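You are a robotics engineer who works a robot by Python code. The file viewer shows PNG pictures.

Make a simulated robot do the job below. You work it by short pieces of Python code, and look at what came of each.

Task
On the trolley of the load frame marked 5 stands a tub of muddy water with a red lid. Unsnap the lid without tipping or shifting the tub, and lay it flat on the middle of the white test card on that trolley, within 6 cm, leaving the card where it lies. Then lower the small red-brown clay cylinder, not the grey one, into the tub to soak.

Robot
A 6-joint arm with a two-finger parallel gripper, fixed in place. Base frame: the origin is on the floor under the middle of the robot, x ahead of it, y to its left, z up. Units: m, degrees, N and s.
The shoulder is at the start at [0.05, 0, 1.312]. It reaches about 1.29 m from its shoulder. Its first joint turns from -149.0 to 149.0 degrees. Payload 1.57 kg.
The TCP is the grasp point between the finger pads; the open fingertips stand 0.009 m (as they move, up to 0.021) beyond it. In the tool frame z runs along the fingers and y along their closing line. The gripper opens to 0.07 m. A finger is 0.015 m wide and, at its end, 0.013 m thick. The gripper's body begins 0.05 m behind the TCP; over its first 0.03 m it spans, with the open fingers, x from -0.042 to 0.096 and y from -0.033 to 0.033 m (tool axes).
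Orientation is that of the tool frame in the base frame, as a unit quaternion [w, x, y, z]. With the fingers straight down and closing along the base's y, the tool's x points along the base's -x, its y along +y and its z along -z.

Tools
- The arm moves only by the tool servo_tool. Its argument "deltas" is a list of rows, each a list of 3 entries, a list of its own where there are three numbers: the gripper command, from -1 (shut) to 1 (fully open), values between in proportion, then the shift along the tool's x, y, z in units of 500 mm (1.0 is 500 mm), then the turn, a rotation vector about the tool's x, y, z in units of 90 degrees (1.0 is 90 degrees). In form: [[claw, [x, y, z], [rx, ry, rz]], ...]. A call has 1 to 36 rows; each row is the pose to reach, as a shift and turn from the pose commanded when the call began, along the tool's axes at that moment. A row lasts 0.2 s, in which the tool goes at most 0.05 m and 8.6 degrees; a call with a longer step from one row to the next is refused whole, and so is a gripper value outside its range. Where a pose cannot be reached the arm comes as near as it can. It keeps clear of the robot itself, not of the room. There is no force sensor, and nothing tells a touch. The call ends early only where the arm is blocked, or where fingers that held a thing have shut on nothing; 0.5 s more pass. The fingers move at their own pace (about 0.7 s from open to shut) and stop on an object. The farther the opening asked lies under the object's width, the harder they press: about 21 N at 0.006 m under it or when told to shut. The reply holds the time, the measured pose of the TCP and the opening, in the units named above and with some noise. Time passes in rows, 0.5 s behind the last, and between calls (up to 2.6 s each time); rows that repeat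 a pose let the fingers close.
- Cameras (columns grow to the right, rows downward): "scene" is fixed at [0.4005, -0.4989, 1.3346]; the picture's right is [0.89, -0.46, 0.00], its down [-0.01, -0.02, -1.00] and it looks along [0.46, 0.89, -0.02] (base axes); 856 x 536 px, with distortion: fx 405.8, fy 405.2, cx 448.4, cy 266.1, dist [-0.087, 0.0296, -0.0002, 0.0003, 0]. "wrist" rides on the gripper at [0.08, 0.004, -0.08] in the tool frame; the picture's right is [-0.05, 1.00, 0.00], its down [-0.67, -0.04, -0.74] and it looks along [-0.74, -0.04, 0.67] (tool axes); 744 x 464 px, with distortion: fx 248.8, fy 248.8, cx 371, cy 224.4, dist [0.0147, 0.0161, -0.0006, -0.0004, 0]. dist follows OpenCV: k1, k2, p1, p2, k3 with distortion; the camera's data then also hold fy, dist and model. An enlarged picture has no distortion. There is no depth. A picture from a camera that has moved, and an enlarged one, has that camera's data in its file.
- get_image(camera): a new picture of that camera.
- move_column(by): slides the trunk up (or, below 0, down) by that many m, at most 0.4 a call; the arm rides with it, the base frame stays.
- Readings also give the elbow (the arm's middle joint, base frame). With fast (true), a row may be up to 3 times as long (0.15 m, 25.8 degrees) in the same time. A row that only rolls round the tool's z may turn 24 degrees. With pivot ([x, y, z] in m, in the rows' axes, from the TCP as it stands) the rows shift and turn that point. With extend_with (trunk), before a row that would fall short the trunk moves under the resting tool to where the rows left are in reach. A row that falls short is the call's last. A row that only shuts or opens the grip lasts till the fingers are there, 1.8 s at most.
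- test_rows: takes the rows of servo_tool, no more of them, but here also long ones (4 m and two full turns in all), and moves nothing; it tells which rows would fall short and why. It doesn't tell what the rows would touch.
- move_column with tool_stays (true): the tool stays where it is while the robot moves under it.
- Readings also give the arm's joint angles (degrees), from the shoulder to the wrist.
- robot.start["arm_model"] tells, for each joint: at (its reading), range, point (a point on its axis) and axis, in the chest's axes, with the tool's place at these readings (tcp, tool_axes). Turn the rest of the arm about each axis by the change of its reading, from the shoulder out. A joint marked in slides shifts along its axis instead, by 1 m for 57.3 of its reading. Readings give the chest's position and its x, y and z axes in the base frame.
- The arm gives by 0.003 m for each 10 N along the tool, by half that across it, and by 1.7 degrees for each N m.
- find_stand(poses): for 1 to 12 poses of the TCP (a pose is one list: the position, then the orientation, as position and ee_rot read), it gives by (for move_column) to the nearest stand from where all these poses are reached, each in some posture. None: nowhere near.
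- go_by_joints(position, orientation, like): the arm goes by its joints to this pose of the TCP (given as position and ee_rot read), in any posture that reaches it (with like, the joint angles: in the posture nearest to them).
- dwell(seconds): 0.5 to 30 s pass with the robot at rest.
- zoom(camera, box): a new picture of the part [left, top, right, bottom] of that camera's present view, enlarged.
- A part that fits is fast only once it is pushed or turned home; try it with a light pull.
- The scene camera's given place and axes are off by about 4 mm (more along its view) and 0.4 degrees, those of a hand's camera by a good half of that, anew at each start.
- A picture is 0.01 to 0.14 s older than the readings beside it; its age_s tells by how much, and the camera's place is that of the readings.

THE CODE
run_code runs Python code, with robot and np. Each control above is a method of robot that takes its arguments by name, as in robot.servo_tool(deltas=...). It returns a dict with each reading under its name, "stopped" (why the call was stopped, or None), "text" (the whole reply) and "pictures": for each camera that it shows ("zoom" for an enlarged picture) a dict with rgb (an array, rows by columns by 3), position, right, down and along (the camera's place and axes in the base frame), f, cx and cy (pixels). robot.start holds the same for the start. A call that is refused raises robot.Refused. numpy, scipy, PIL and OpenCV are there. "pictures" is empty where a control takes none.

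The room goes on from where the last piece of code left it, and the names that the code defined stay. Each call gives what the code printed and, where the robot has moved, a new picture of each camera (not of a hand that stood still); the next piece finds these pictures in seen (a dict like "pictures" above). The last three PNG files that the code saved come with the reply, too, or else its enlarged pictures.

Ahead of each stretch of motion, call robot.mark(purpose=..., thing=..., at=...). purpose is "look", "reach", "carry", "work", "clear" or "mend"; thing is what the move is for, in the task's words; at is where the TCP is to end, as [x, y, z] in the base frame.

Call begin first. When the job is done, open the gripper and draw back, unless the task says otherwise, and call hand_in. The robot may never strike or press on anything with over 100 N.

Request:
begin()

```text
The code runs in /workdir/runs/start0.
clock: 0.0
position: [0.7187, 0.2207, 1.126]
ee_rot: [0.0, 0.0, 1.0, 0.0]
width: 0.0695
joint angles: [-18.2, 0.0, 7.1, 5.6, 0.0, -90.0, 18.2]
elbow: [0.6196, 0.1882, 1.3089]
trunk travel left (down, up): [-0.807, 0.163]
chest position: [-0.0005, -0.0005, 1.3111]
chest axes: [[1.0, 0.0, 0.0], [0.0, 1.0, 0.0], [0.0, 0.0, 1.0]]
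at 0 s; pictures: scene, wrist
```

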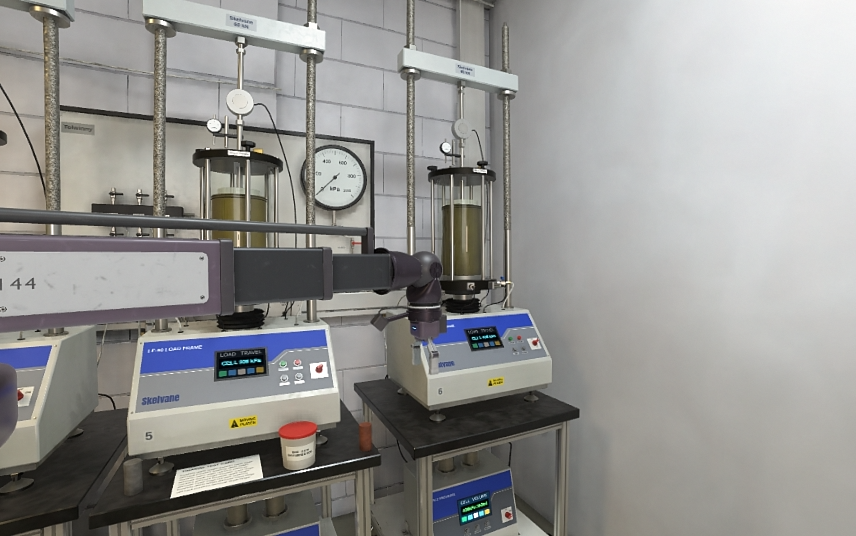

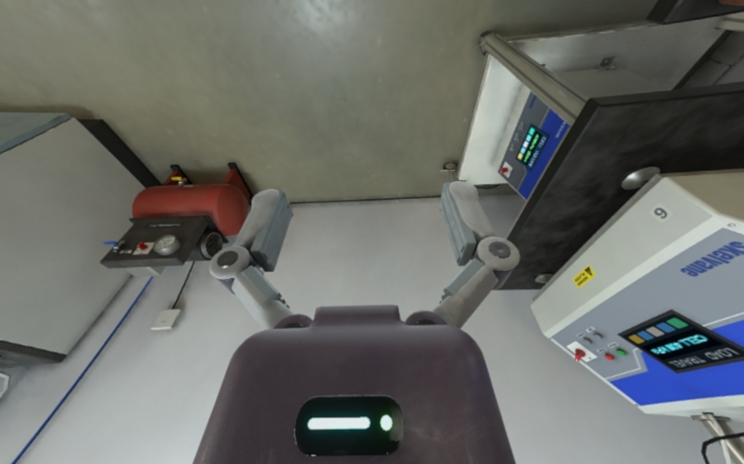

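```python
import json
from PIL import Image
print({k:v for k,v in robot.start.items() if k not in('pictures',)})
for k,p in robot.start['pictures'].items():
    print(k,{a:b for a,b in p.items() if a!='rgb'})
z=robot.zoom(camera='scene',box=[255,400,395,490])
print(z['text'])
Image.fromarray(z['pictures']['zoom']['rgb']).save('z1.png')
z1=z['pictures']['zoom']
print({a:b for a,b in z1.items() if a!='rgb'})
z=robot.zoom(camera='scene',box=[80,400,300,536])
Image.fromarray(z['pictures']['zoom']['rgb']).save('z2.png')
z2=z['pictures']['zoom']
print({a:b for a,b in z2.items() if a!='rgb'})
```

```text
{'stopped': None, 'text': 'clock: 0.0\nposition: [0.7187, 0.2207, 1.126]\nee_rot: [0.0, 0.0, 1.0, 0.0]\nwidth: 0.0695\njoint angles: [-18.2, 0.0, 7.1, 5.6, 0.0, -90.0, 18.2]\nelbow: [0.6196, 0.1882, 1.3089]\ntrunk travel left (down, up): [-0.807, 0.163]\nchest position: [-0.0005, -0.0005, 1.3111]\nchest axes: [[1.0, 0.0, 0.0], [0.0, 1.0, 0.0], [0.0, 0.0, 1.0]]', 'clock': 0.0, 'position': [0.7187, 0.2207, 1.126], 'ee_rot': [0.0, 0.0, 1.0, 0.0], 'width': 0.0695, 'joint angles': [-18.2, 0.0, 7.1, 5.6, 0.0, -90.0, 18.2], 'elbow': [0.6196, 0.1882, 1.3089], 'trunk travel left (down, up)': [-0.807, 0.163], 'chest position': [-0.0005, -0.0005, 1.3111], 'chest axes': [[1.0, 0.0, 0.0], [0.0, 1.0, 0.0], [0.0, 0.0, 1.0]], 'arm_model': {'at': [-18.19, 0.01, 7.09, 5.62, 0.01, -89.99, 18.19], 'range': [[-147.0, 147.0], [0.0, 0.0], [0.0, 18.0], [0.0, 18.0], [-164.0, 164.0], [-115.0, 115.0], [-172.0, 172.0]], 'point': [[0.0501, 0.0, -0.1098], [0.0501, -0.0001, 0.0002], [0.5097, 0.151, 0.0001], [0.6219, 0.1878, 0.0001], [0.6219, 0.1878, 0.0001], [0.7169, 0.219, 0.0001], [0.7169, 0.2191, -0.0649]], 'axis': [[0.0, 0.0, -1.0], [0.0, 0.0, 0.0], [0.95, 0.3121, 0.0], [0.95, 0.3121, 0.0], [0.95, 0.3121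, 0.0], [0.3121, -0.95, -0.0002], [0.0001, 0.0002, -1.0]], 'slides': [False, False, True, True, False, False, False], 'tcp': [0.7169, 0.2191, -0.186], 'tool_axes': [[-1.0, -0.0001, -0.0001], [-0.0001, 1.0, 0.0002], [0.0001, 0.0002, -1.0]]}}
scene {'position': array([ 0.4005, -0.4989,  1.3346]), 'right': array([ 0.8881, -0.4597,  0.    ]), 'down': array([-0.0099, -0.0191, -0.9998]), 'along': array([ 0.4596,  0.8879, -0.0215]), 'f': 405.8, 'cx': 448.4, 'cy': 266.1, 'fy': 405.2, 'dist': array([-0.087 ,  0.0296, -0.0002,  0.0003,  0.    ]), 'model': 'radial', 'age_s': 0.112}
wrist {'position': array([0.6363, 0.2218, 1.207 ]), 'right': array([ 0.0535,  0.9986, -0.0018]), 'down': array([ 0.6665, -0.0344,  0.7447]), 'along': array([ 0.7437, -0.0409, -0.6673]), 'f': 248.8, 'cx': 371.0, 'cy': 224.4, 'fy': 248.8, 'dist': array([ 0.0147,  0.0161, -0.0006, -0.0004,  0.    ]), 'model': 'radial', 'age_s': 0.04}
5.46 times; it has an f, cx and cy of its own
{'position': array([ 0.4005, -0.4989,  1.3346]), 'right': array([ 0.8881, -0.4597,  0.    ]), 'down': array([-0.0099, -0.0191, -0.9998]), 'along': array([ 0.4596,  0.8879, -0.0215]), 'f': 2216.7, 'cx': 1126.4, 'cy': -741.0, 'age_s': 0.112}
{'position': array([ 0.4005, -0.4989,  1.3346]), 'right': array([ 0.8881, -0.4597,  0.    ]), 'down': array([-0.0099, -0.0191, -0.9998]), 'along': array([ 0.4596,  0.8879, -0.0215]), 'f': 1429.6, 'cx': 1389.1, 'cy': -482.4, 'age_s': 0.112}
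at 0 s; pictures: z1.png, z2.png
```

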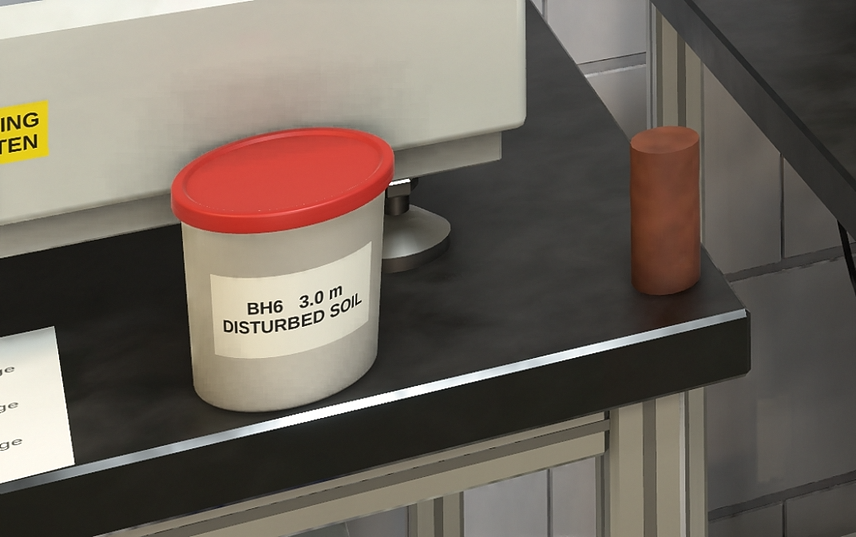

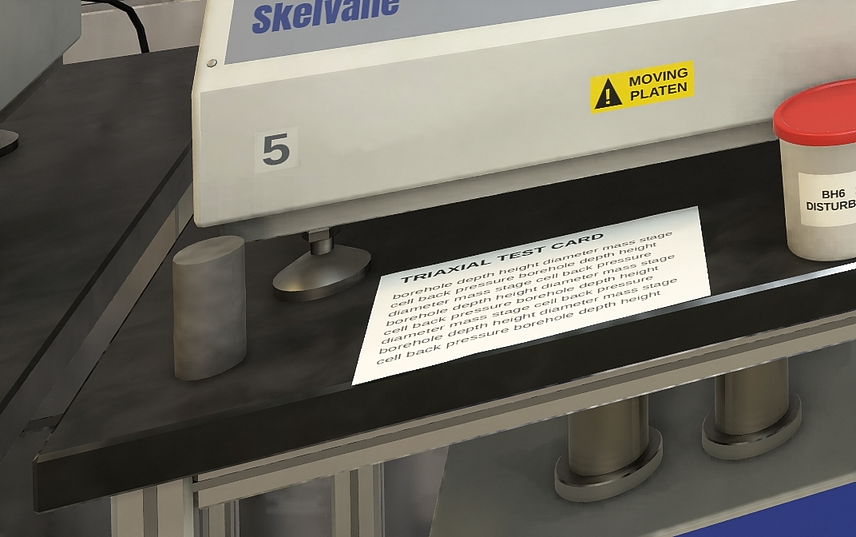

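```python
def Z(cam,box,name):
    z=robot.zoom(camera=cam,box=box)
    p=z['pictures']['zoom']
    Image.fromarray(p['rgb']).save(name)
    print(name,z['text'],p['f'],p['cx'],p['cy'],p['rgb'].shape)
    return p
z3=Z('scene',[265,412,335,476],'z3.png')
z4=Z('scene',[340,340,600,500],'z4.png')
z5=Z('wrist',[480,60,744,320],'z5.png')
```

```text
z3.png 7.71 times; it has an f, cx and cy of its own 3129.7 1607.8 -1147.6 (537, 856, 3)
z4.png 3.18 times; it has an f, cx and cy of its own 1288.6 356.0 -235.9 (537, 856, 3)
z5.png 1.80 times; it has an f, cx and cy of its own 447.2 60.8 290.8 (462, 744, 3)
at 0 s; pictures: z3.png, z4.png, z5.png
```

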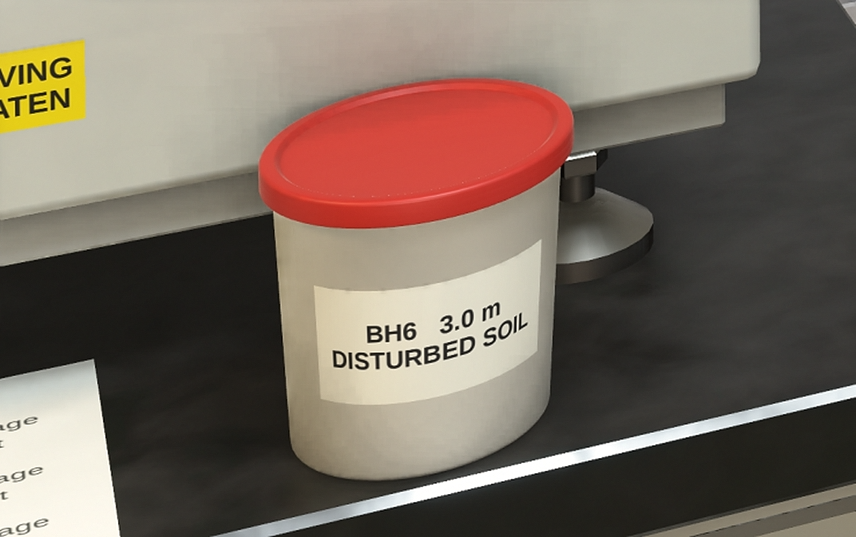

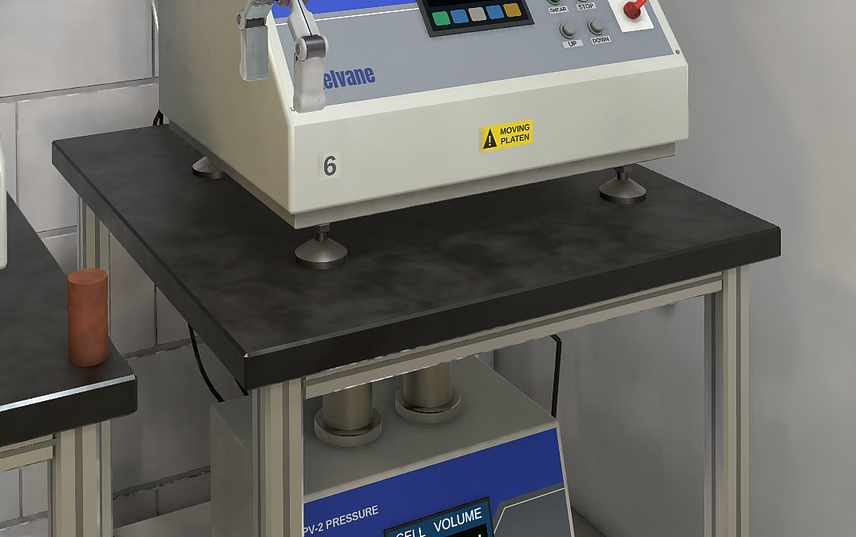

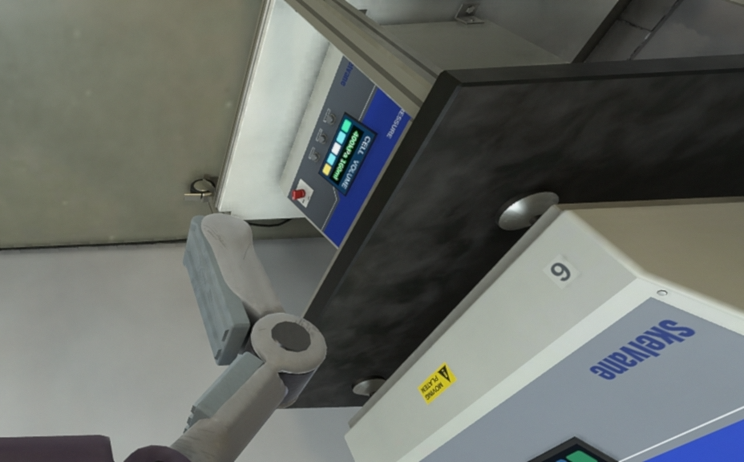

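```python
import cv2
np.set_printoptions(precision=4,suppress=True)
def ray(p,u,v):
    if 'dist' in p and p.get('dist') is not None:
        K=np.array([[p['f'],0,p['cx']],[0,p.get('fy',p['f']),p['cy']],[0,0,1]])
        x,y=cv2.undistortPoints(np.array([[[u,v]]],float),K,np.array(p['dist']))[0,0]
    else:
        x=(u-p['cx'])/p['f'];y=(v-p['cy'])/p['f']
    d=np.array(p['along'])+x*np.array(p['right'])+y*np.array(p['down'])
    return np.array(p['position']),d/np.linalg.norm(d)
def onz(p,u,v,z):
    o,d=ray(p,u,v);return o+d*(z-o[2])/d[2]
def tri(*obs):
    A=np.zeros((3,3));b=np.zeros(3);rs=[ray(*o) for o in obs]
    for o,d in rs:
        M=np.eye(3)-np.outer(d,d);A+=M;b+=M@o
    X=np.linalg.solve(A,b)
    return X,[float(np.linalg.norm(np.cross(X-o,d))) for o,d in rs]
def proj(p,X):
    X=np.atleast_2d(X)-np.array(p['position'])
    Rm=np.array([p['right'],p['down'],p['along']]);c=X@Rm.T
    x=c[:,0]/c[:,2];y=c[:,1]/c[:,2]
    if p.get('dist') is not None:
        k1,k2,p1,p2,k3=p['dist'];r2=x*x+y*y;k=1+k1*r2+k2*r2**2+k3*r2**3
        x,y=x*k+2*p1*x*y+p2*(r2+2*x*x),y*k+p1*(r2+2*y*y)+2*p2*x*y
    return np.c_[p['f']*x+p['cx'],p.get('fy',p['f'])*y+p['cy']]
print('6',tri((z4,330,166),(z5,561,271)))
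print('corner',tri((z4,245,356),(z5,455,80)))
print('yellow',tri((z4,507,136),(z5,437,383)))
print('box lower-left corner',tri((z4,293,214),(z5,560,208)))
print('box lower-right corner',tri((z4,688,138),(z5,345,435)))
print('logo e end',tri((z4,374,74),(z5,592,368)))
for zt in (0.70,0.75,0.78,0.8,0.85):
    print(zt,'corners',onz(z2,36,458,zt),onz(z1,748,312,zt))
    c=[onz(z2,*q,zt) for q in [(381,277),(698,206),(711,295),(352,385)]]
    print(' card',np.mean(c,0),[round(np.linalg.norm(c[i]-c[i-1]),4) for i in range(4)])
```

```text
6 (array([1.0081, 0.7379, 0.8713]), [0.001253378600887447, 0.001253378600886964])
corner (array([0.8476, 0.5945, 0.7623]), [0.0032916194033952386, 0.0032916194033952117])
yellow (array([1.2353, 0.7343, 0.8734]), [0.0002855189526998126, 0.0002855189526999748])
box lower-left corner (array([0.9568, 0.7258, 0.8313]), [0.0031626172331161097, 0.003162617233116123])
box lower-right corner (array([1.5044, 0.7313, 0.8326]), [0.00019484923046316296, 0.00019484923046288923])
logo e end (array([1.0698, 0.7547, 0.9571]), [0.0036982258772205677, 0.0036982258772204003])
0.7 corners [0.0384 0.7255 0.7   ] [0.7882 0.7248 0.7   ]
 card [0.3203 0.8066 0.7   ] [np.float64(0.1581), np.float64(0.2298), np.float64(0.1591), np.float64(0.2298)]
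0.75 corners [0.067  0.6291 0.75  ] [0.7577 0.6284 0.75  ]
 card [0.3266 0.7037 0.75  ] [np.float64(0.1456), np.float64(0.2117), np.float64(0.1466), np.float64(0.2117)]
0.78 corners [0.0841 0.5712 0.78  ] [0.7393 0.5706 0.78  ]
 card [0.3304 0.642  0.78  ] [np.float64(0.1382), np.float64(0.2008), np.float64(0.139), np.float64(0.2008)]
0.8 corners [0.0955 0.5326 0.8   ] [0.7271 0.532  0.8   ]
 card [0.3329 0.6008 0.8   ] [np.float64(0.1332), np.float64(0.1936), np.float64(0.134), np.float64(0.1936)]
0.85 corners [0.124  0.4361 0.85  ] [0.6966 0.4356 0.85  ]
 card [0.3392 0.498  0.85  ] [np.float64(0.1207), np.float64(0.1755), np.float64(0.1215), np.float64(0.1755)]
at 0 s; pictures: none, as the robot has not moved
```

```python
from scipy.optimize import least_squares
def circ(P):
    P=np.array(P)[:,:2]
    r=least_squares(lambda q:np.linalg.norm(P-q[:2],axis=1)-q[2],[*P.mean(0),0.04])
    return r.x,np.abs(r.fun).max()
for zt in (0.75,0.76):
    print('zt',zt)
    bot=[(291,445),(305,465),(335,476),(375,480),(420,476),(470,462),(510,443),(540,420),(550,400)]
    print(' tub bottom',circ([onz(z3,*q,zt) for q in bot]))
    top=[(260,163),(275,188),(310,200),(360,204),(420,198),(480,182),(530,158),(562,134),(572,112),(555,91),(520,81),(470,78),(410,82),(350,97),(300,120),(272,142)]
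    for zl in (0.85,0.86,0.87,0.88):
        print('  lid',zl,circ([onz(z3,*q,zl) for q in top]))
    print(' cyl bottom',circ([onz(z1,*q,zt) for q in [(632,284),(640,292),(660,295),(680,292),(695,284),(700,275)]]))
    for zl in (0.826,0.836,0.846):
        print('  cyl top',zl,circ([onz(z1,*q,zl) for q in [(630,143),(640,152),(660,154),(685,148),(699,137),(690,128),(670,126),(645,131)]]))
    print(' frame5: lowerleft',onz(z2,196,226,zt+0.072),'lower right',onz(z1,525,125,zt+0.072), '5',onz(z2,276,150,zt+0.112))
z6=Z('scene',[110,290,360,470],'z6.png')
z7=Z('scene',[0,0,420,330],'z7.png')
```

```text
zt 0.75
 tub bottom (array([0.5332, 0.6838, 0.0438]), np.float64(0.00037829996415650324))
  lid 0.85 (array([0.5327, 0.6846, 0.0517]), np.float64(0.0025134512874776666))
  lid 0.86 (array([0.5299, 0.6602, 0.0507]), np.float64(0.0024615847736309607))
  lid 0.87 (array([0.5272, 0.6358, 0.0496]), np.float64(0.002409718260094694))
  lid 0.88 (array([0.5245, 0.6114, 0.0485]), np.float64(0.0023578517464920568))
 cyl bottom (array([0.729 , 0.6846, 0.0183]), np.float64(0.00015762801123313588))
  cyl top 0.826 (array([0.7292, 0.6867, 0.0183]), np.float64(0.0010788191525437883))
  cyl top 0.836 (array([0.7227, 0.6634, 0.0179]), np.float64(0.00105760761122628))
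  cyl top 0.846 (array([0.7163, 0.6401, 0.0175]), np.float64(0.0010363960699200647))
 frame5: lowerleft [0.1164 0.7526 0.822 ] lower right [0.6677 0.7514 0.822 ] 5 [0.1597 0.762  0.862 ]
zt 0.76
 tub bottom (array([0.5309, 0.6636, 0.0431]), np.float64(0.0003718288734776143))
  lid 0.85 (array([0.5327, 0.6846, 0.0517]), np.float64(0.0025134512874776666))
  lid 0.86 (array([0.5299, 0.6602, 0.0507]), np.float64(0.0024615847736309607))
  lid 0.87 (array([0.5272, 0.6358, 0.0496]), np.float64(0.002409718260094694))
  lid 0.88 (array([0.5245, 0.6114, 0.0485]), np.float64(0.0023578517464920568))
 cyl bottom (array([0.7234, 0.6643, 0.018 ]), np.float64(0.00015493167172899586))
  cyl top 0.826 (array([0.7292, 0.6867, 0.0183]), np.float64(0.0010788191525437883))
  cyl top 0.836 (array([0.7227, 0.6634, 0.0179]), np.float64(0.00105760761122628))
  cyl top 0.846 (array([0.7163, 0.6401, 0.0175]), np.float64(0.0010363960699200647))
 frame5: lowerleft [0.122  0.7282 0.832 ] lower right [0.6625 0.727  0.832 ] 5 [0.1648 0.7353 0.872 ]
z6.png 2.78 times; it has an f, cx and cy of its own 1126.4 1051.1 -66.9 (537, 856, 3)
z7.png 1.53 times; it has an f, cx and cy of its own 618.9 736.6 431.9 (537, 856, 3)
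at 0 s; pictures: z6.png, z7.png
```

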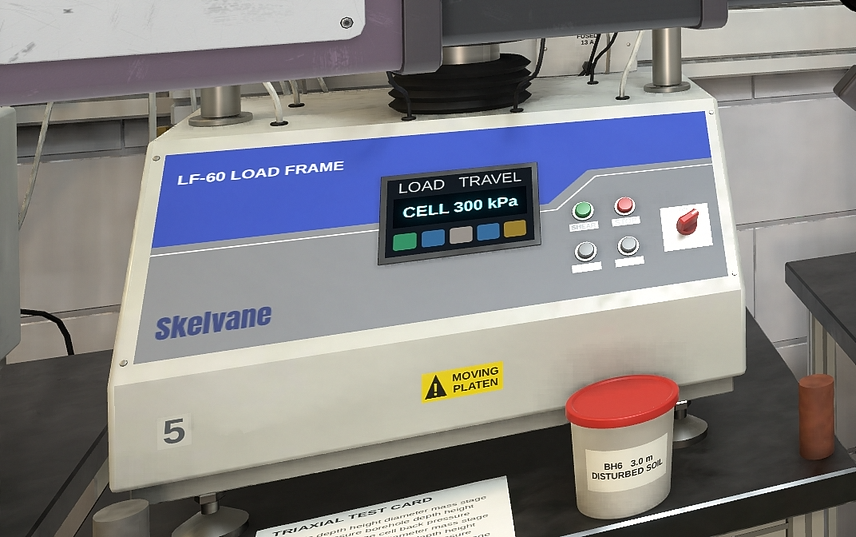

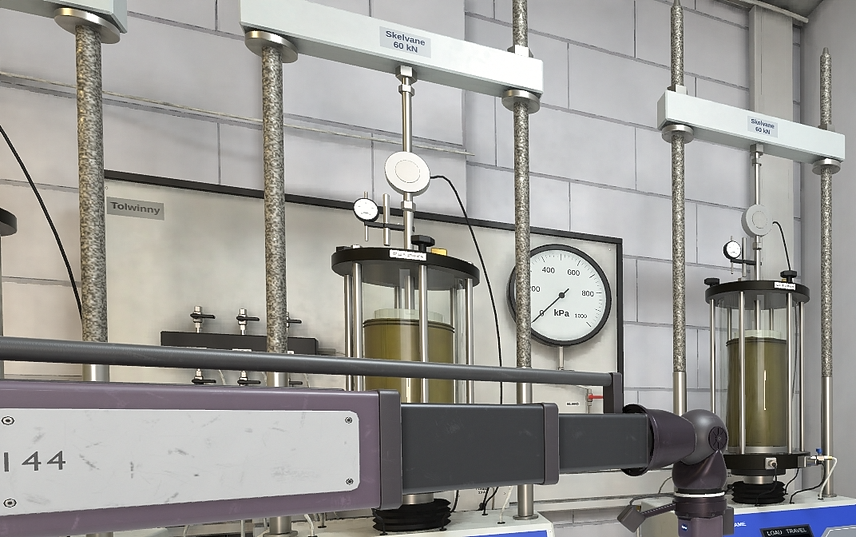

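```python
from scipy.spatial.transform import Rotation as Rot, Slerp
z8=Z('scene',[360,270,480,385],'z8.png')
z9=Z('wrist',[190,160,540,340],'z9.png')
z10=Z('scene',[400,335,455,380],'z10.png')
def Rq(q): return Rot.from_quat([q[1],q[2],q[3],q[0]])
def qR(R):
    q=R.as_quat();return [float(q[3]),float(q[0]),float(q[1]),float(q[2])]
R0=Rq([0,0,1,0])
Rh=Rot.from_euler('x',90,degrees=True)*R0
print(Rh.as_matrix())
print(robot.find_stand(poses=[[0.533,0.55,0.845]+qR(Rh),[0.533,0.63,0.845]+qR(Rh)])['text'])
for dz in (0.02,0.04,0.06,0.1,0.2,-0.05,-0.1):
    print(dz,robot.test_rows(deltas=[[1,[0,0,dz/0.5],[0,0,0]]])['text'])
```

```text
z8.png 4.60 times; it has an f, cx and cy of its own 1867.2 560.6 -17.9 (537, 856, 3)
z9.png 2.15 times; it has an f, cx and cy of its own 534.8 383.9 176.0 (462, 744, 3)
z10.png 11.72 times; it has an f, cx and cy of its own 4756.1 675.0 -811.3 (537, 856, 3)
[[-1.  0.  0.]
 [ 0.  0.  1.]
 [ 0.  1. -0.]]
by: None
0.02 would fall short: row 1 (row 1: the arm can't take that pose from this posture; short by 0.02 m and 0.0 degrees; no clear posture reaches the last pose from here; with extend_with the robot looks for a place from which the rows are in reach)
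0.04 would fall short: row 1 (row 1: the arm can't take that pose from this posture; short by 0.039 m and 0.0 degrees; no clear posture reaches the last pose from here; with extend_with the robot looks for a place from which the rows are in reach)
0.06 would fall short: row 1 (row 1: the arm can't take that pose from this posture; short by 0.06 m and 0.0 degrees; no clear posture reaches the last pose from here; with extend_with the robot looks for a place from which the rows are in reach)
0.1 would fall short: row 1 (row 1: the arm can't take that pose from this posture; short by 0.099 m and 0.0 degrees; the last pose is in reach with the trunk moved by -0.1 m; with extend_with the robot looks for a place from which the rows are in reach)
0.2 would fall short: row 1 (row 1: the arm can't take that pose from this posture; short by 0.199 m and 0.0 degrees; the last pose is in reach with the trunk moved by -0.2 m; with extend_with the robot looks for a place from which the rows are in reach)
-0.05 would fall short: row 1 (row 1: the arm can't take that pose from this posture; short by 0.051 m and 0.0 degrees; the last pose is in reach with the trunk moved by 0.05 m; with extend_with the robot looks for a place from which the rows are in reach)
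-0.1 would fall short: row 1 (row 1: the arm can't take that pose from this posture; short by 0.101 m and 0.0 degrees; the last pose is in reach with the trunk moved by 0.1 m; with extend_with the robot looks for a place from which the rows are in reach)
at 0 s; pictures: scene, wrist, z8.png, z9.png, z10.png
```

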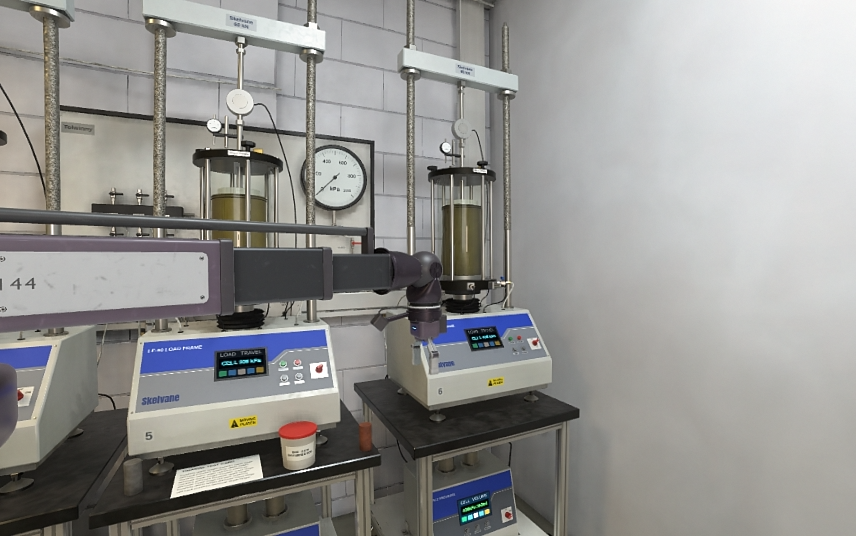

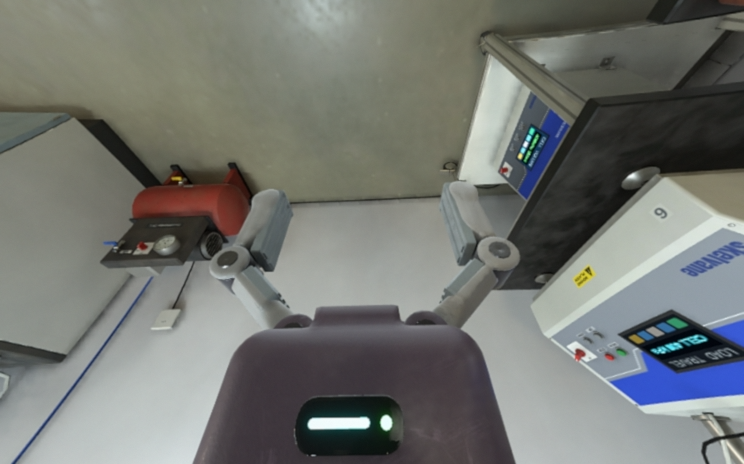

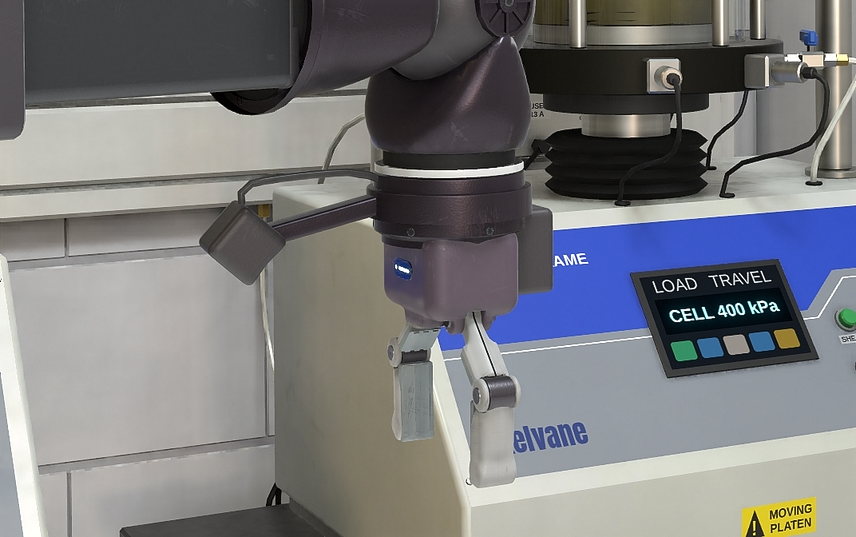

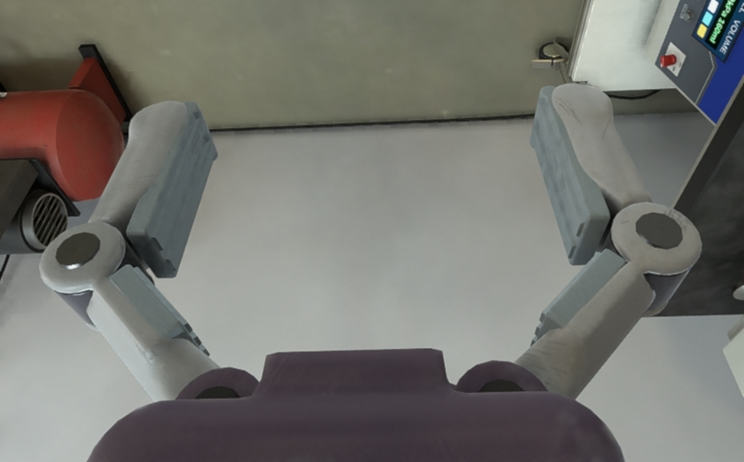

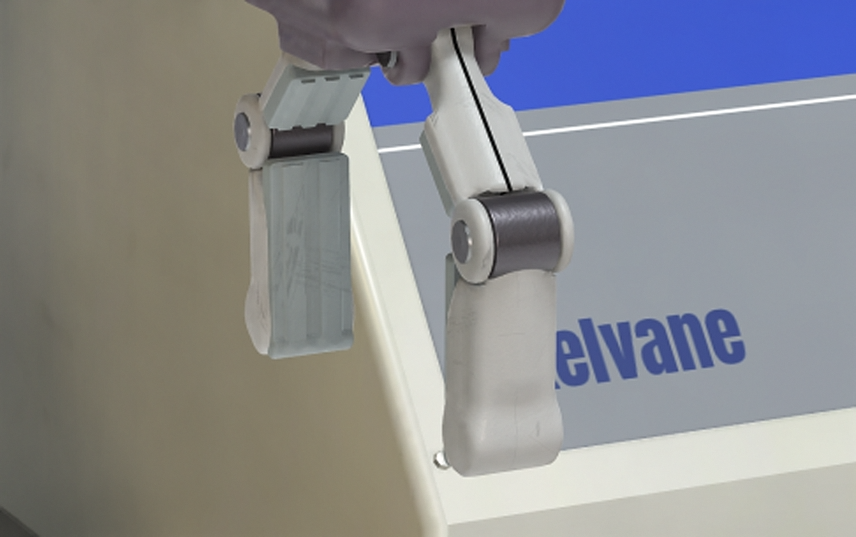

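```python
L=0.186
cmd={'p':np.array([0.7187,0.2207,1.126]),'R':R0,'g':1.0}
def claw(w): return float(np.clip(w/0.07*2-1,-1,1))
def wrist_of(p,R): return p-L*R.as_matrix()[:,2]
def rows_for(poses):
    out=[]
    for p,R,g in poses:
        d=cmd['R'].inv().apply(p-cmd['p'])/0.5
        r=(cmd['R'].inv()*R).as_rotvec(degrees=True)/90
        out.append([float(g),[float(a) for a in d],[float(a) for a in r]])
    return out
def ease(n):
    t=np.arange(1,n+1)/n
    return 0.5-0.5*np.cos(np.pi*t)
def path_w(wxy,R,g=None,n=None,start=None,vmax=0.04,amax=7.5):
    p0,Ra,g0=start if start else (cmd['p'],cmd['R'],cmd['g'])
    g=g0 if g is None else g
    w0=wrist_of(p0,Ra);w1=np.array([wxy[0],wxy[1],w0[2]])
    rv=(R*Ra.inv()).as_rotvec()
    def mk(n):
        out=[]
        for s in ease(n):
            Rs=Rot.from_rotvec(rv*s)*Ra
            out.append((w0+(w1-w0)*s+L*Rs.as_matrix()[:,2],Rs,g0+(g-g0)*s))
        return out
    if n: return mk(n)
    for n in range(2,37):
        P=[(p0,Ra,g0)]+mk(n)
        if all(np.linalg.norm(a[0]-b[0])<vmax and np.degrees((a[1].inv()*b[1]).magnitude())<amax for a,b in zip(P,P[1:])): return P[1:]
def run(poses,**kw):
    r=robot.servo_tool(deltas=rows_for(poses),**kw)
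    cmd['p'],cmd['R'],cmd['g']=poses[-1][0].copy(),poses[-1][1],poses[-1][2]
    print(r['text']);print('stopped',r['stopped'],'cmd',cmd['p'])
    return r
def col(by):
    r=robot.move_column(by=float(by))
    cmd['p']=cmd['p']+np.array([0,0,by])
    print(r['text']);print('stopped',r['stopped'],'cmd',cmd['p'])
    return r
P=path_w([0.532,0.560-L],Rh,claw(0.026))
t=robot.test_rows(deltas=rows_for(P));print(len(P),t['text'],P[-1][0])
```

```text
19 every row is in reach [0.532 0.56  1.312]
at 0 s; pictures: scene, wrist
```

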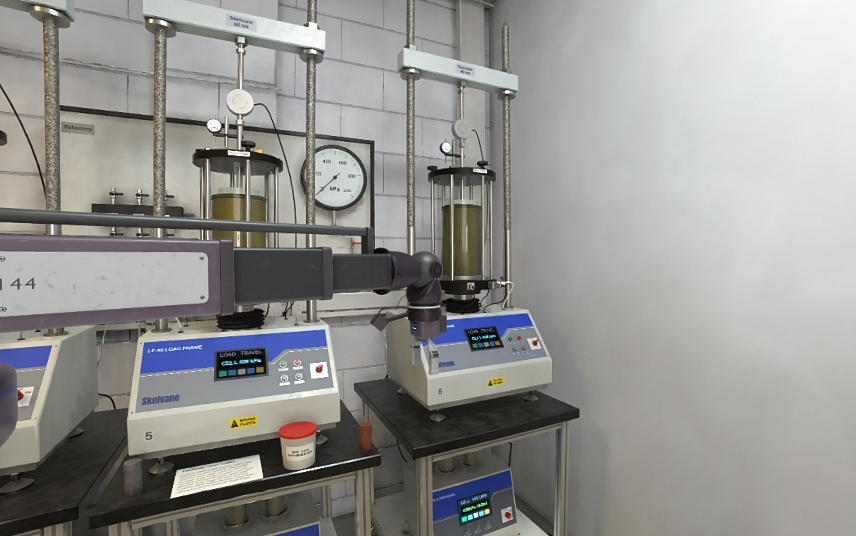

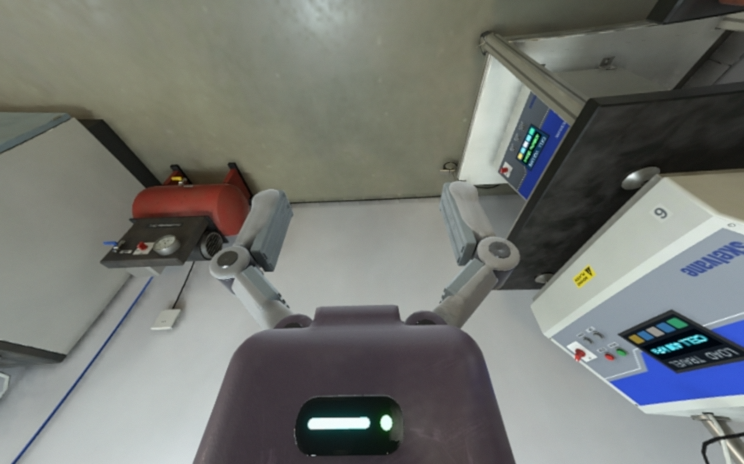

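```python
robot.mark(purpose='reach',thing='red lid of the tub',at=[0.532,0.615,0.846])
r=run(P)
wA=robot.get_image(camera='wrist')['pictures']['wrist']
Image.fromarray(wA['rgb']).save('wA.png')
if r['stopped'] is None and np.linalg.norm(np.array(r['position'])-cmd['p'])<0.01:
    r=col(-0.4)
```

```text
clock: 4.3
position: [0.5299, 0.5584, 1.311]
ee_rot: [-0.002, -0.001, 0.707, 0.707]
width: 0.0273
joint angles: [-37.8, 0.0, 4.3, 3.0, 89.9, -52.5, 0.0]
elbow: [0.453, 0.3099, 1.3118]
joints allow a turn about the tool's z of: [170.0, -170.0]
trunk travel left (down, up): [-0.807, 0.163]
chest position: [-0.0005, -0.0006, 1.3108]
chest axes: [[1.0, 0.0, 0.0001], [0.0, 1.0, 0.0], [-0.0001, 0.0, 1.0]]
stopped None cmd [0.532 0.56  1.312]
clock: 9.2
position: [0.5303, 0.5593, 0.9119]
ee_rot: [-0.002, -0.001, 0.706, 0.708]
width: 0.0273
joint angles: [-37.8, 0.0, 4.3, 3.0, 90.1, -52.4, -0.1]
elbow: [0.4506, 0.3106, 0.9135]
trunk travel left (down, up): [-0.407, 0.563]
chest position: [0.0001, -0.0001, 0.9114]
chest axes: [[1.0, 0.0, 0.0001], [0.0, 1.0, -0.0001], [-0.0001, 0.0001, 1.0]]
stopped None cmd [0.532 0.56  0.912]
at 9 s; pictures: scene, wrist, wA.png
```

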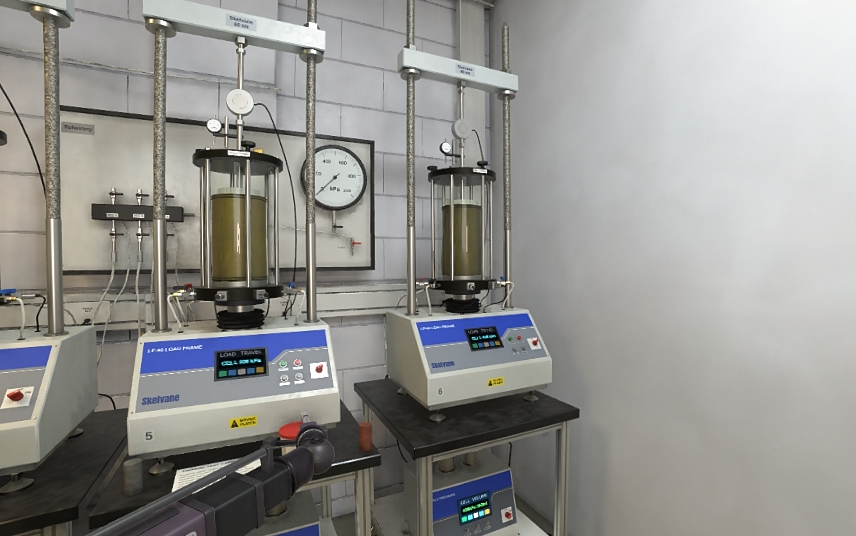

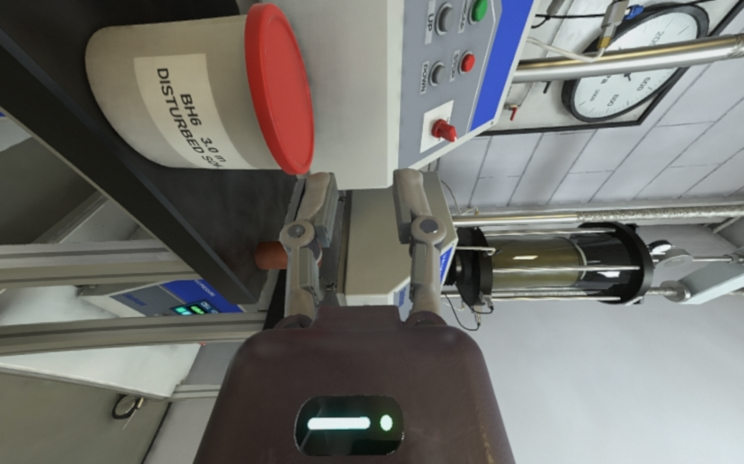

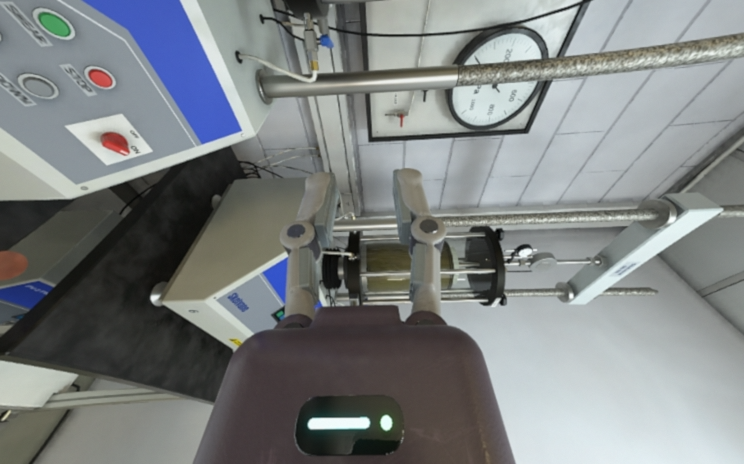

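```python
wB=seen['wrist']
print({a:b for a,b in wB.items() if a!='rgb'})
zB=Z('wrist',[60,0,340,190],'zB.png')
zB2=Z('wrist',[270,150,460,270],'zB2.png')
def redmask(p):
    a=p['rgb'].astype(float)
    m=(a[...,0]>1.75*a[...,1])&(a[...,0]>1.75*a[...,2])&(a[...,0]>60)
    return m.astype(np.uint8)
def contour(m,near=None):
    cs,_=cv2.findContours(m,cv2.RETR_EXTERNAL,cv2.CHAIN_APPROX_NONE)
    c=max(cs,key=cv2.contourArea)
    c=c[:,0,:].astype(float)
    h,w=m.shape
    return c[(c[:,0]>1)&(c[:,0]<w-2)&(c[:,1]>1)&(c[:,1]<h-2)]
th=np.linspace(0,2*np.pi,180,endpoint=False)
def ring(x,y,z,r): return np.c_[x+r*np.cos(th),y+r*np.sin(th),np.full_like(th,z)]
def hull_dist(pts2d,c):
    h=pts2d[cv2.convexHull(pts2d.astype(np.float32),returnPoints=False)[:,0]]
    e=np.roll(h,-1,0)-h;n=np.c_[e[:,1],-e[:,0]];n/=np.linalg.norm(n,axis=1)[:,None]+1e-12
    if ((h.mean(0)-h[0])@n[0])>0:n=-n
    return ((c[:,None,:]-h[None])*n[None]).sum(2).max(1)
def fit_lid(views,q0=(0.532,0.68,0.0515,0.85,0.839)):
    cs=[contour(redmask(p))[::3] for p in views]
    def f(q):
        X=np.r_[ring(q[0],q[1],q[3],q[2]),ring(q[0],q[1],q[4],q[2])]
        return np.concatenate([(hull_dist(proj(p,X),c)+0.5)/p['f']*((X.mean(0)-p['position'])@p['along'])*1000 for p,c in zip(views,cs)])
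    r=least_squares(f,q0,loss='soft_l1',f_scale=0.5,x_scale=0.001,diff_step=1e-5)
    return r.x,np.sqrt(np.mean(r.fun**2))
q,e=fit_lid([z3,zB]);print(q,e)
def overlay(p,Xs,name,colr=(0,255,0)):
    im=np.ascontiguousarray(p['rgb']).copy()
    for X in Xs:
        for u,v in proj(p,X):
            if 0<=u<im.shape[1]-1 and 0<=v<im.shape[0]-1: im[int(round(v)),int(round(u))]=colr
    Image.fromarray(im).save(name)
overlay(z3,[ring(q[0],q[1],q[3],q[2]),ring(q[0],q[1],q[4],q[2])],'o3.png')
```

```text
{'position': array([0.4491, 0.476 , 0.9169]), 'right': array([ 0.0537, -0.0013,  0.9985]), 'down': array([ 0.6693, -0.742 , -0.037 ]), 'along': array([ 0.741 ,  0.6704, -0.039 ]), 'f': 248.8, 'cx': 371.0, 'cy': 224.4, 'fy': 248.8, 'dist': array([ 0.0147,  0.0161, -0.0006, -0.0004,  0.    ]), 'model': 'radial', 'age_s': 0.039}
zB.png 2.47 times; it has an f, cx and cy of its own 615.1 773.6 541.9 (462, 744, 3)
zB2.png 3.85 times; it has an f, cx and cy of its own 958.3 394.6 286.0 (462, 744, 3)
[0.5275 0.6781 0.0557 0.8526 0.8453] 2.031187420392444
at 9 s; pictures: zB.png, zB2.png, o3.png
```

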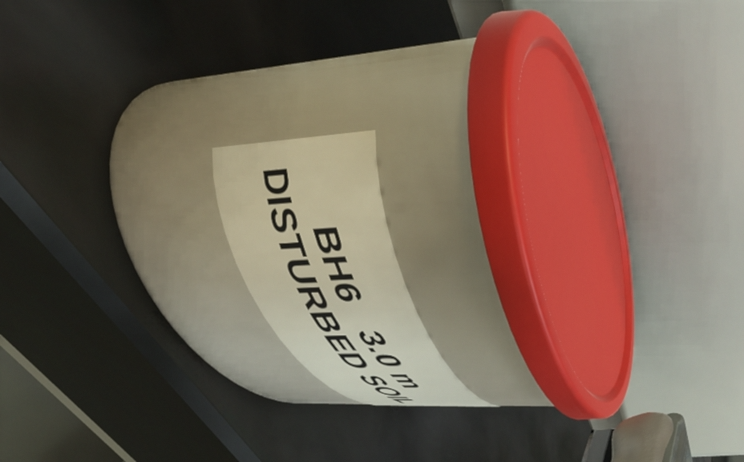

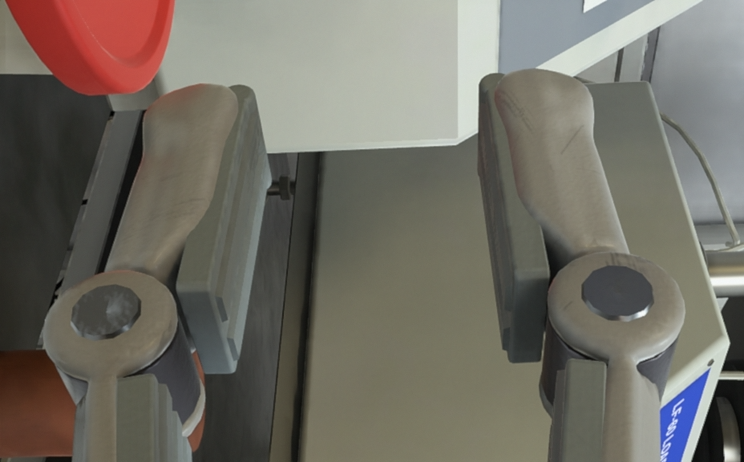

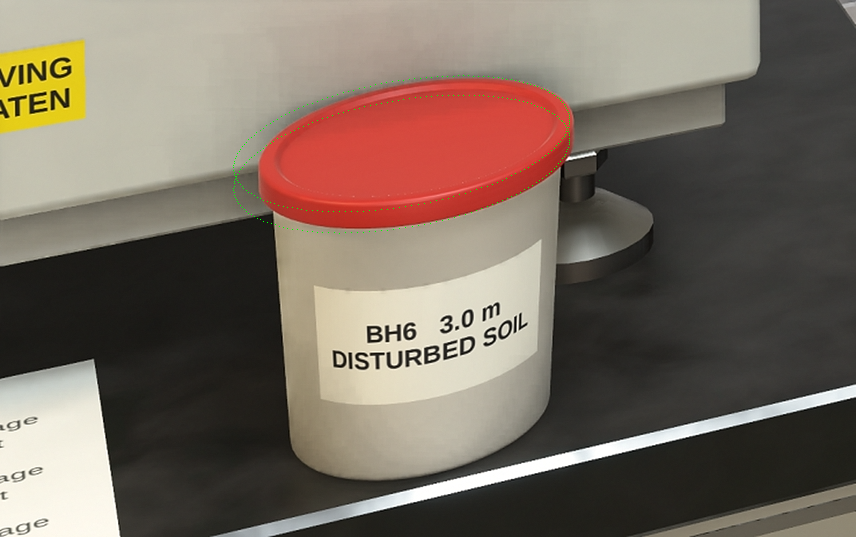

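```python
def lidpts(q,ch=0.0012):
    return np.r_[ring(q[0],q[1],q[3],q[2]-ch),ring(q[0],q[1],q[3]-ch,q[2]),ring(q[0],q[1],q[4],q[2])]
def fit_lid2(views,sig,q0=(0.532,0.68,0.0515,0.85,0.839)):
    cs=[contour(redmask(p))[::3] for p in views]
    def f(q):
        X=lidpts(q);out=[]
        for i,(p,c) in enumerate(zip(views,cs)):
            dep=((X.mean(0)-p['position'])@p['along'])
            off=q[5+2*i:7+2*i]
            out.append((hull_dist(proj(p,X)+off/dep*p['f'],c)+0.5)/p['f']*dep*1000/np.sqrt(len(c))*10)
            out.append(off/sig[i])
        return np.concatenate(out)
    r=least_squares(f,list(q0)+[0]*2*len(views),x_scale=0.001,jac='3-point')
    return r.x,np.sum(r.fun**2)
q,e=fit_lid2([z3,zB],[0.008,0.002]);print(q,e)
overlay(zB,[lidpts(q)],'oB.png')
print('label corners',tri((z3,315,286),(zB,375,130)),tri((z3,321,399),(zB,213,147)))
print('switch',tri((z6,686,222),(wB,447,131),(wA,115,143)),tri((wB,447,131),(wA,115,143)))
print('red btn',tri((z6,625,205),(wB,468,62),(wA,99,76)),tri((wB,468,62),(wA,99,76)))
```

```text
[ 0.5211  0.6634  0.0512  0.8594  0.8509  0.01   -0.0012 -0.0008 -0.0001] 7.752538854917189
label corners (array([0.4964, 0.6831, 0.8021]), [0.002752285844220532, 0.0027522858442204303]) (array([0.4934, 0.6533, 0.7761]), [0.00425336647902508, 0.004253366479025145])
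switch (array([0.6023, 0.7588, 0.998 ]), [0.004680509318713991, 0.002726821774514298, 0.002698600347551075]) (array([0.5993, 0.7576, 0.9996]), [0.0005239336036295388, 0.000523933603629615])
red btn (array([0.5417, 0.7873, 1.0159]), [0.006296357566470215, 0.0030433792329707383, 0.003508424336571399]) (array([0.5383, 0.7864, 1.0167]), [0.00035206115401250227, 0.00035206115401257865])
at 9 s; pictures: oB.png
```

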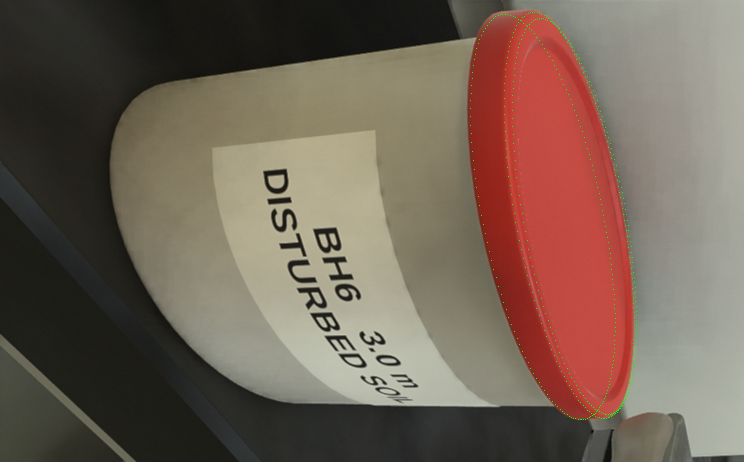

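```python
robot.mark(purpose='reach',thing='red lid of the tub',at=[0.521,0.595,0.855])
r=col(-0.057)
zC=Z('wrist',[250,0,470,190],'zC.png')
zC2=Z('wrist',[140,0,420,190],'zC2.png')
print(zC['position'],zC['along'],zC['right'])
q,e=fit_lid2([z3,zB,zC],[0.008,0.001,0.001],q[:5]);print(q,e)
```

```text
clock: 10.4
position: [0.5298, 0.5582, 0.8548]
ee_rot: [-0.002, -0.001, 0.706, 0.708]
width: 0.0273
joint angles: [-37.8, 0.0, 4.3, 3.0, 90.1, -52.4, -0.1]
elbow: [0.4517, 0.3125, 0.8582]
trunk travel left (down, up): [-0.35, 0.62]
chest position: [0.0003, 0.0006, 0.8548]
chest axes: [[1.0, 0.0, 0.0001], [0.0, 1.0, -0.0001], [-0.0001, 0.0001, 1.0]]
stopped None cmd [0.532 0.56  0.855]
zC.png 2.49 times; it has an f, cx and cy of its own 620.2 398.8 546.8 (462, 744, 3)
zC2.png 2.49 times; it has an f, cx and cy of its own 618.6 591.2 544.8 (462, 744, 3)
[0.4497 0.4755 0.8588] [ 0.7408  0.6705 -0.0386] [ 0.0524 -0.0004  0.9986]
[ 0.5216  0.6657  0.0514  0.8572  0.8488  0.0098 -0.0024  0.0007  0.0002
 -0.0008  0.0005] 16.482017400191907
at 10 s; pictures: scene, wrist, zC.png, zC2.png
```

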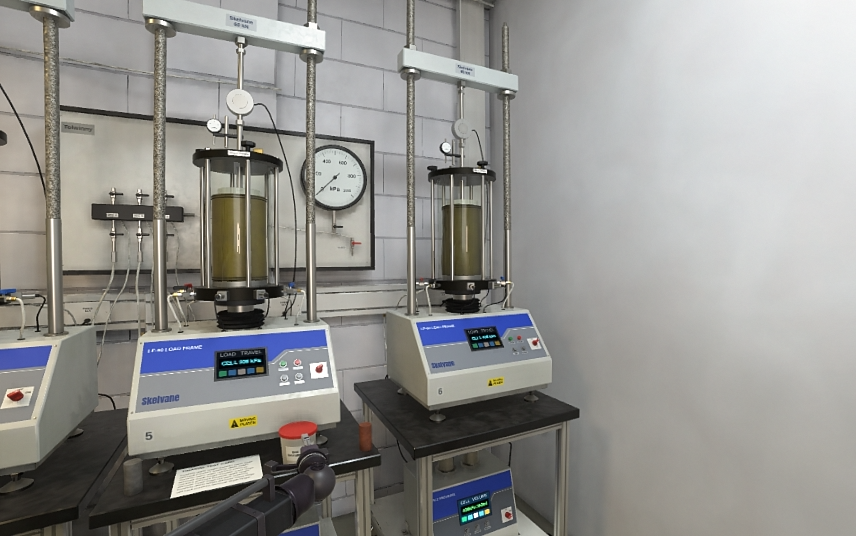

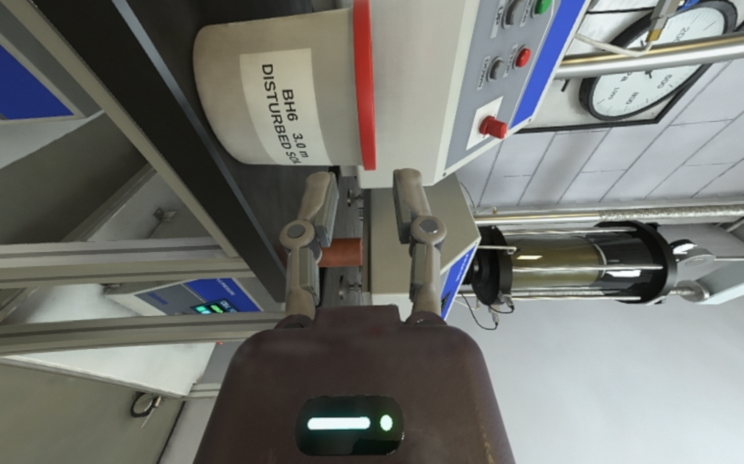

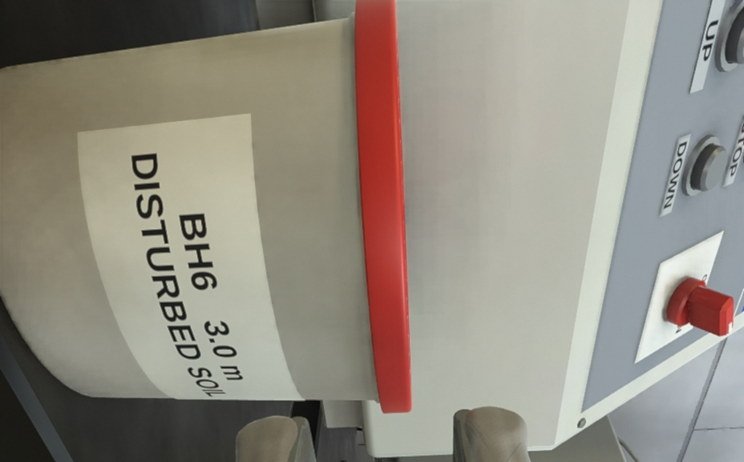

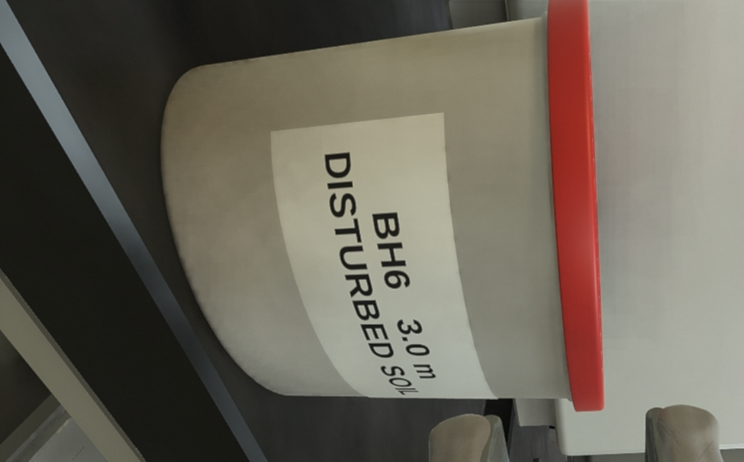

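```python
zC3=Z('wrist',[300,135,430,215],'zC3.png')
zS=Z('scene',[270,415,340,475],'zS.png')
zC4=Z('wrist',[280,160,450,270],'zC4.png')
```

```text
zC3.png 5.73 times; it has an f, cx and cy of its own 1426.1 405.9 513.2 (462, 744, 3)
zS.png 8.22 times; it has an f, cx and cy of its own 3337.2 1643.4 -1249.0 (537, 856, 3)
zC4.png 4.20 times; it has an f, cx and cy of its own 1045.4 396.8 270.0 (462, 744, 3)
at 10 s; pictures: zC3.png, zS.png, zC4.png
```

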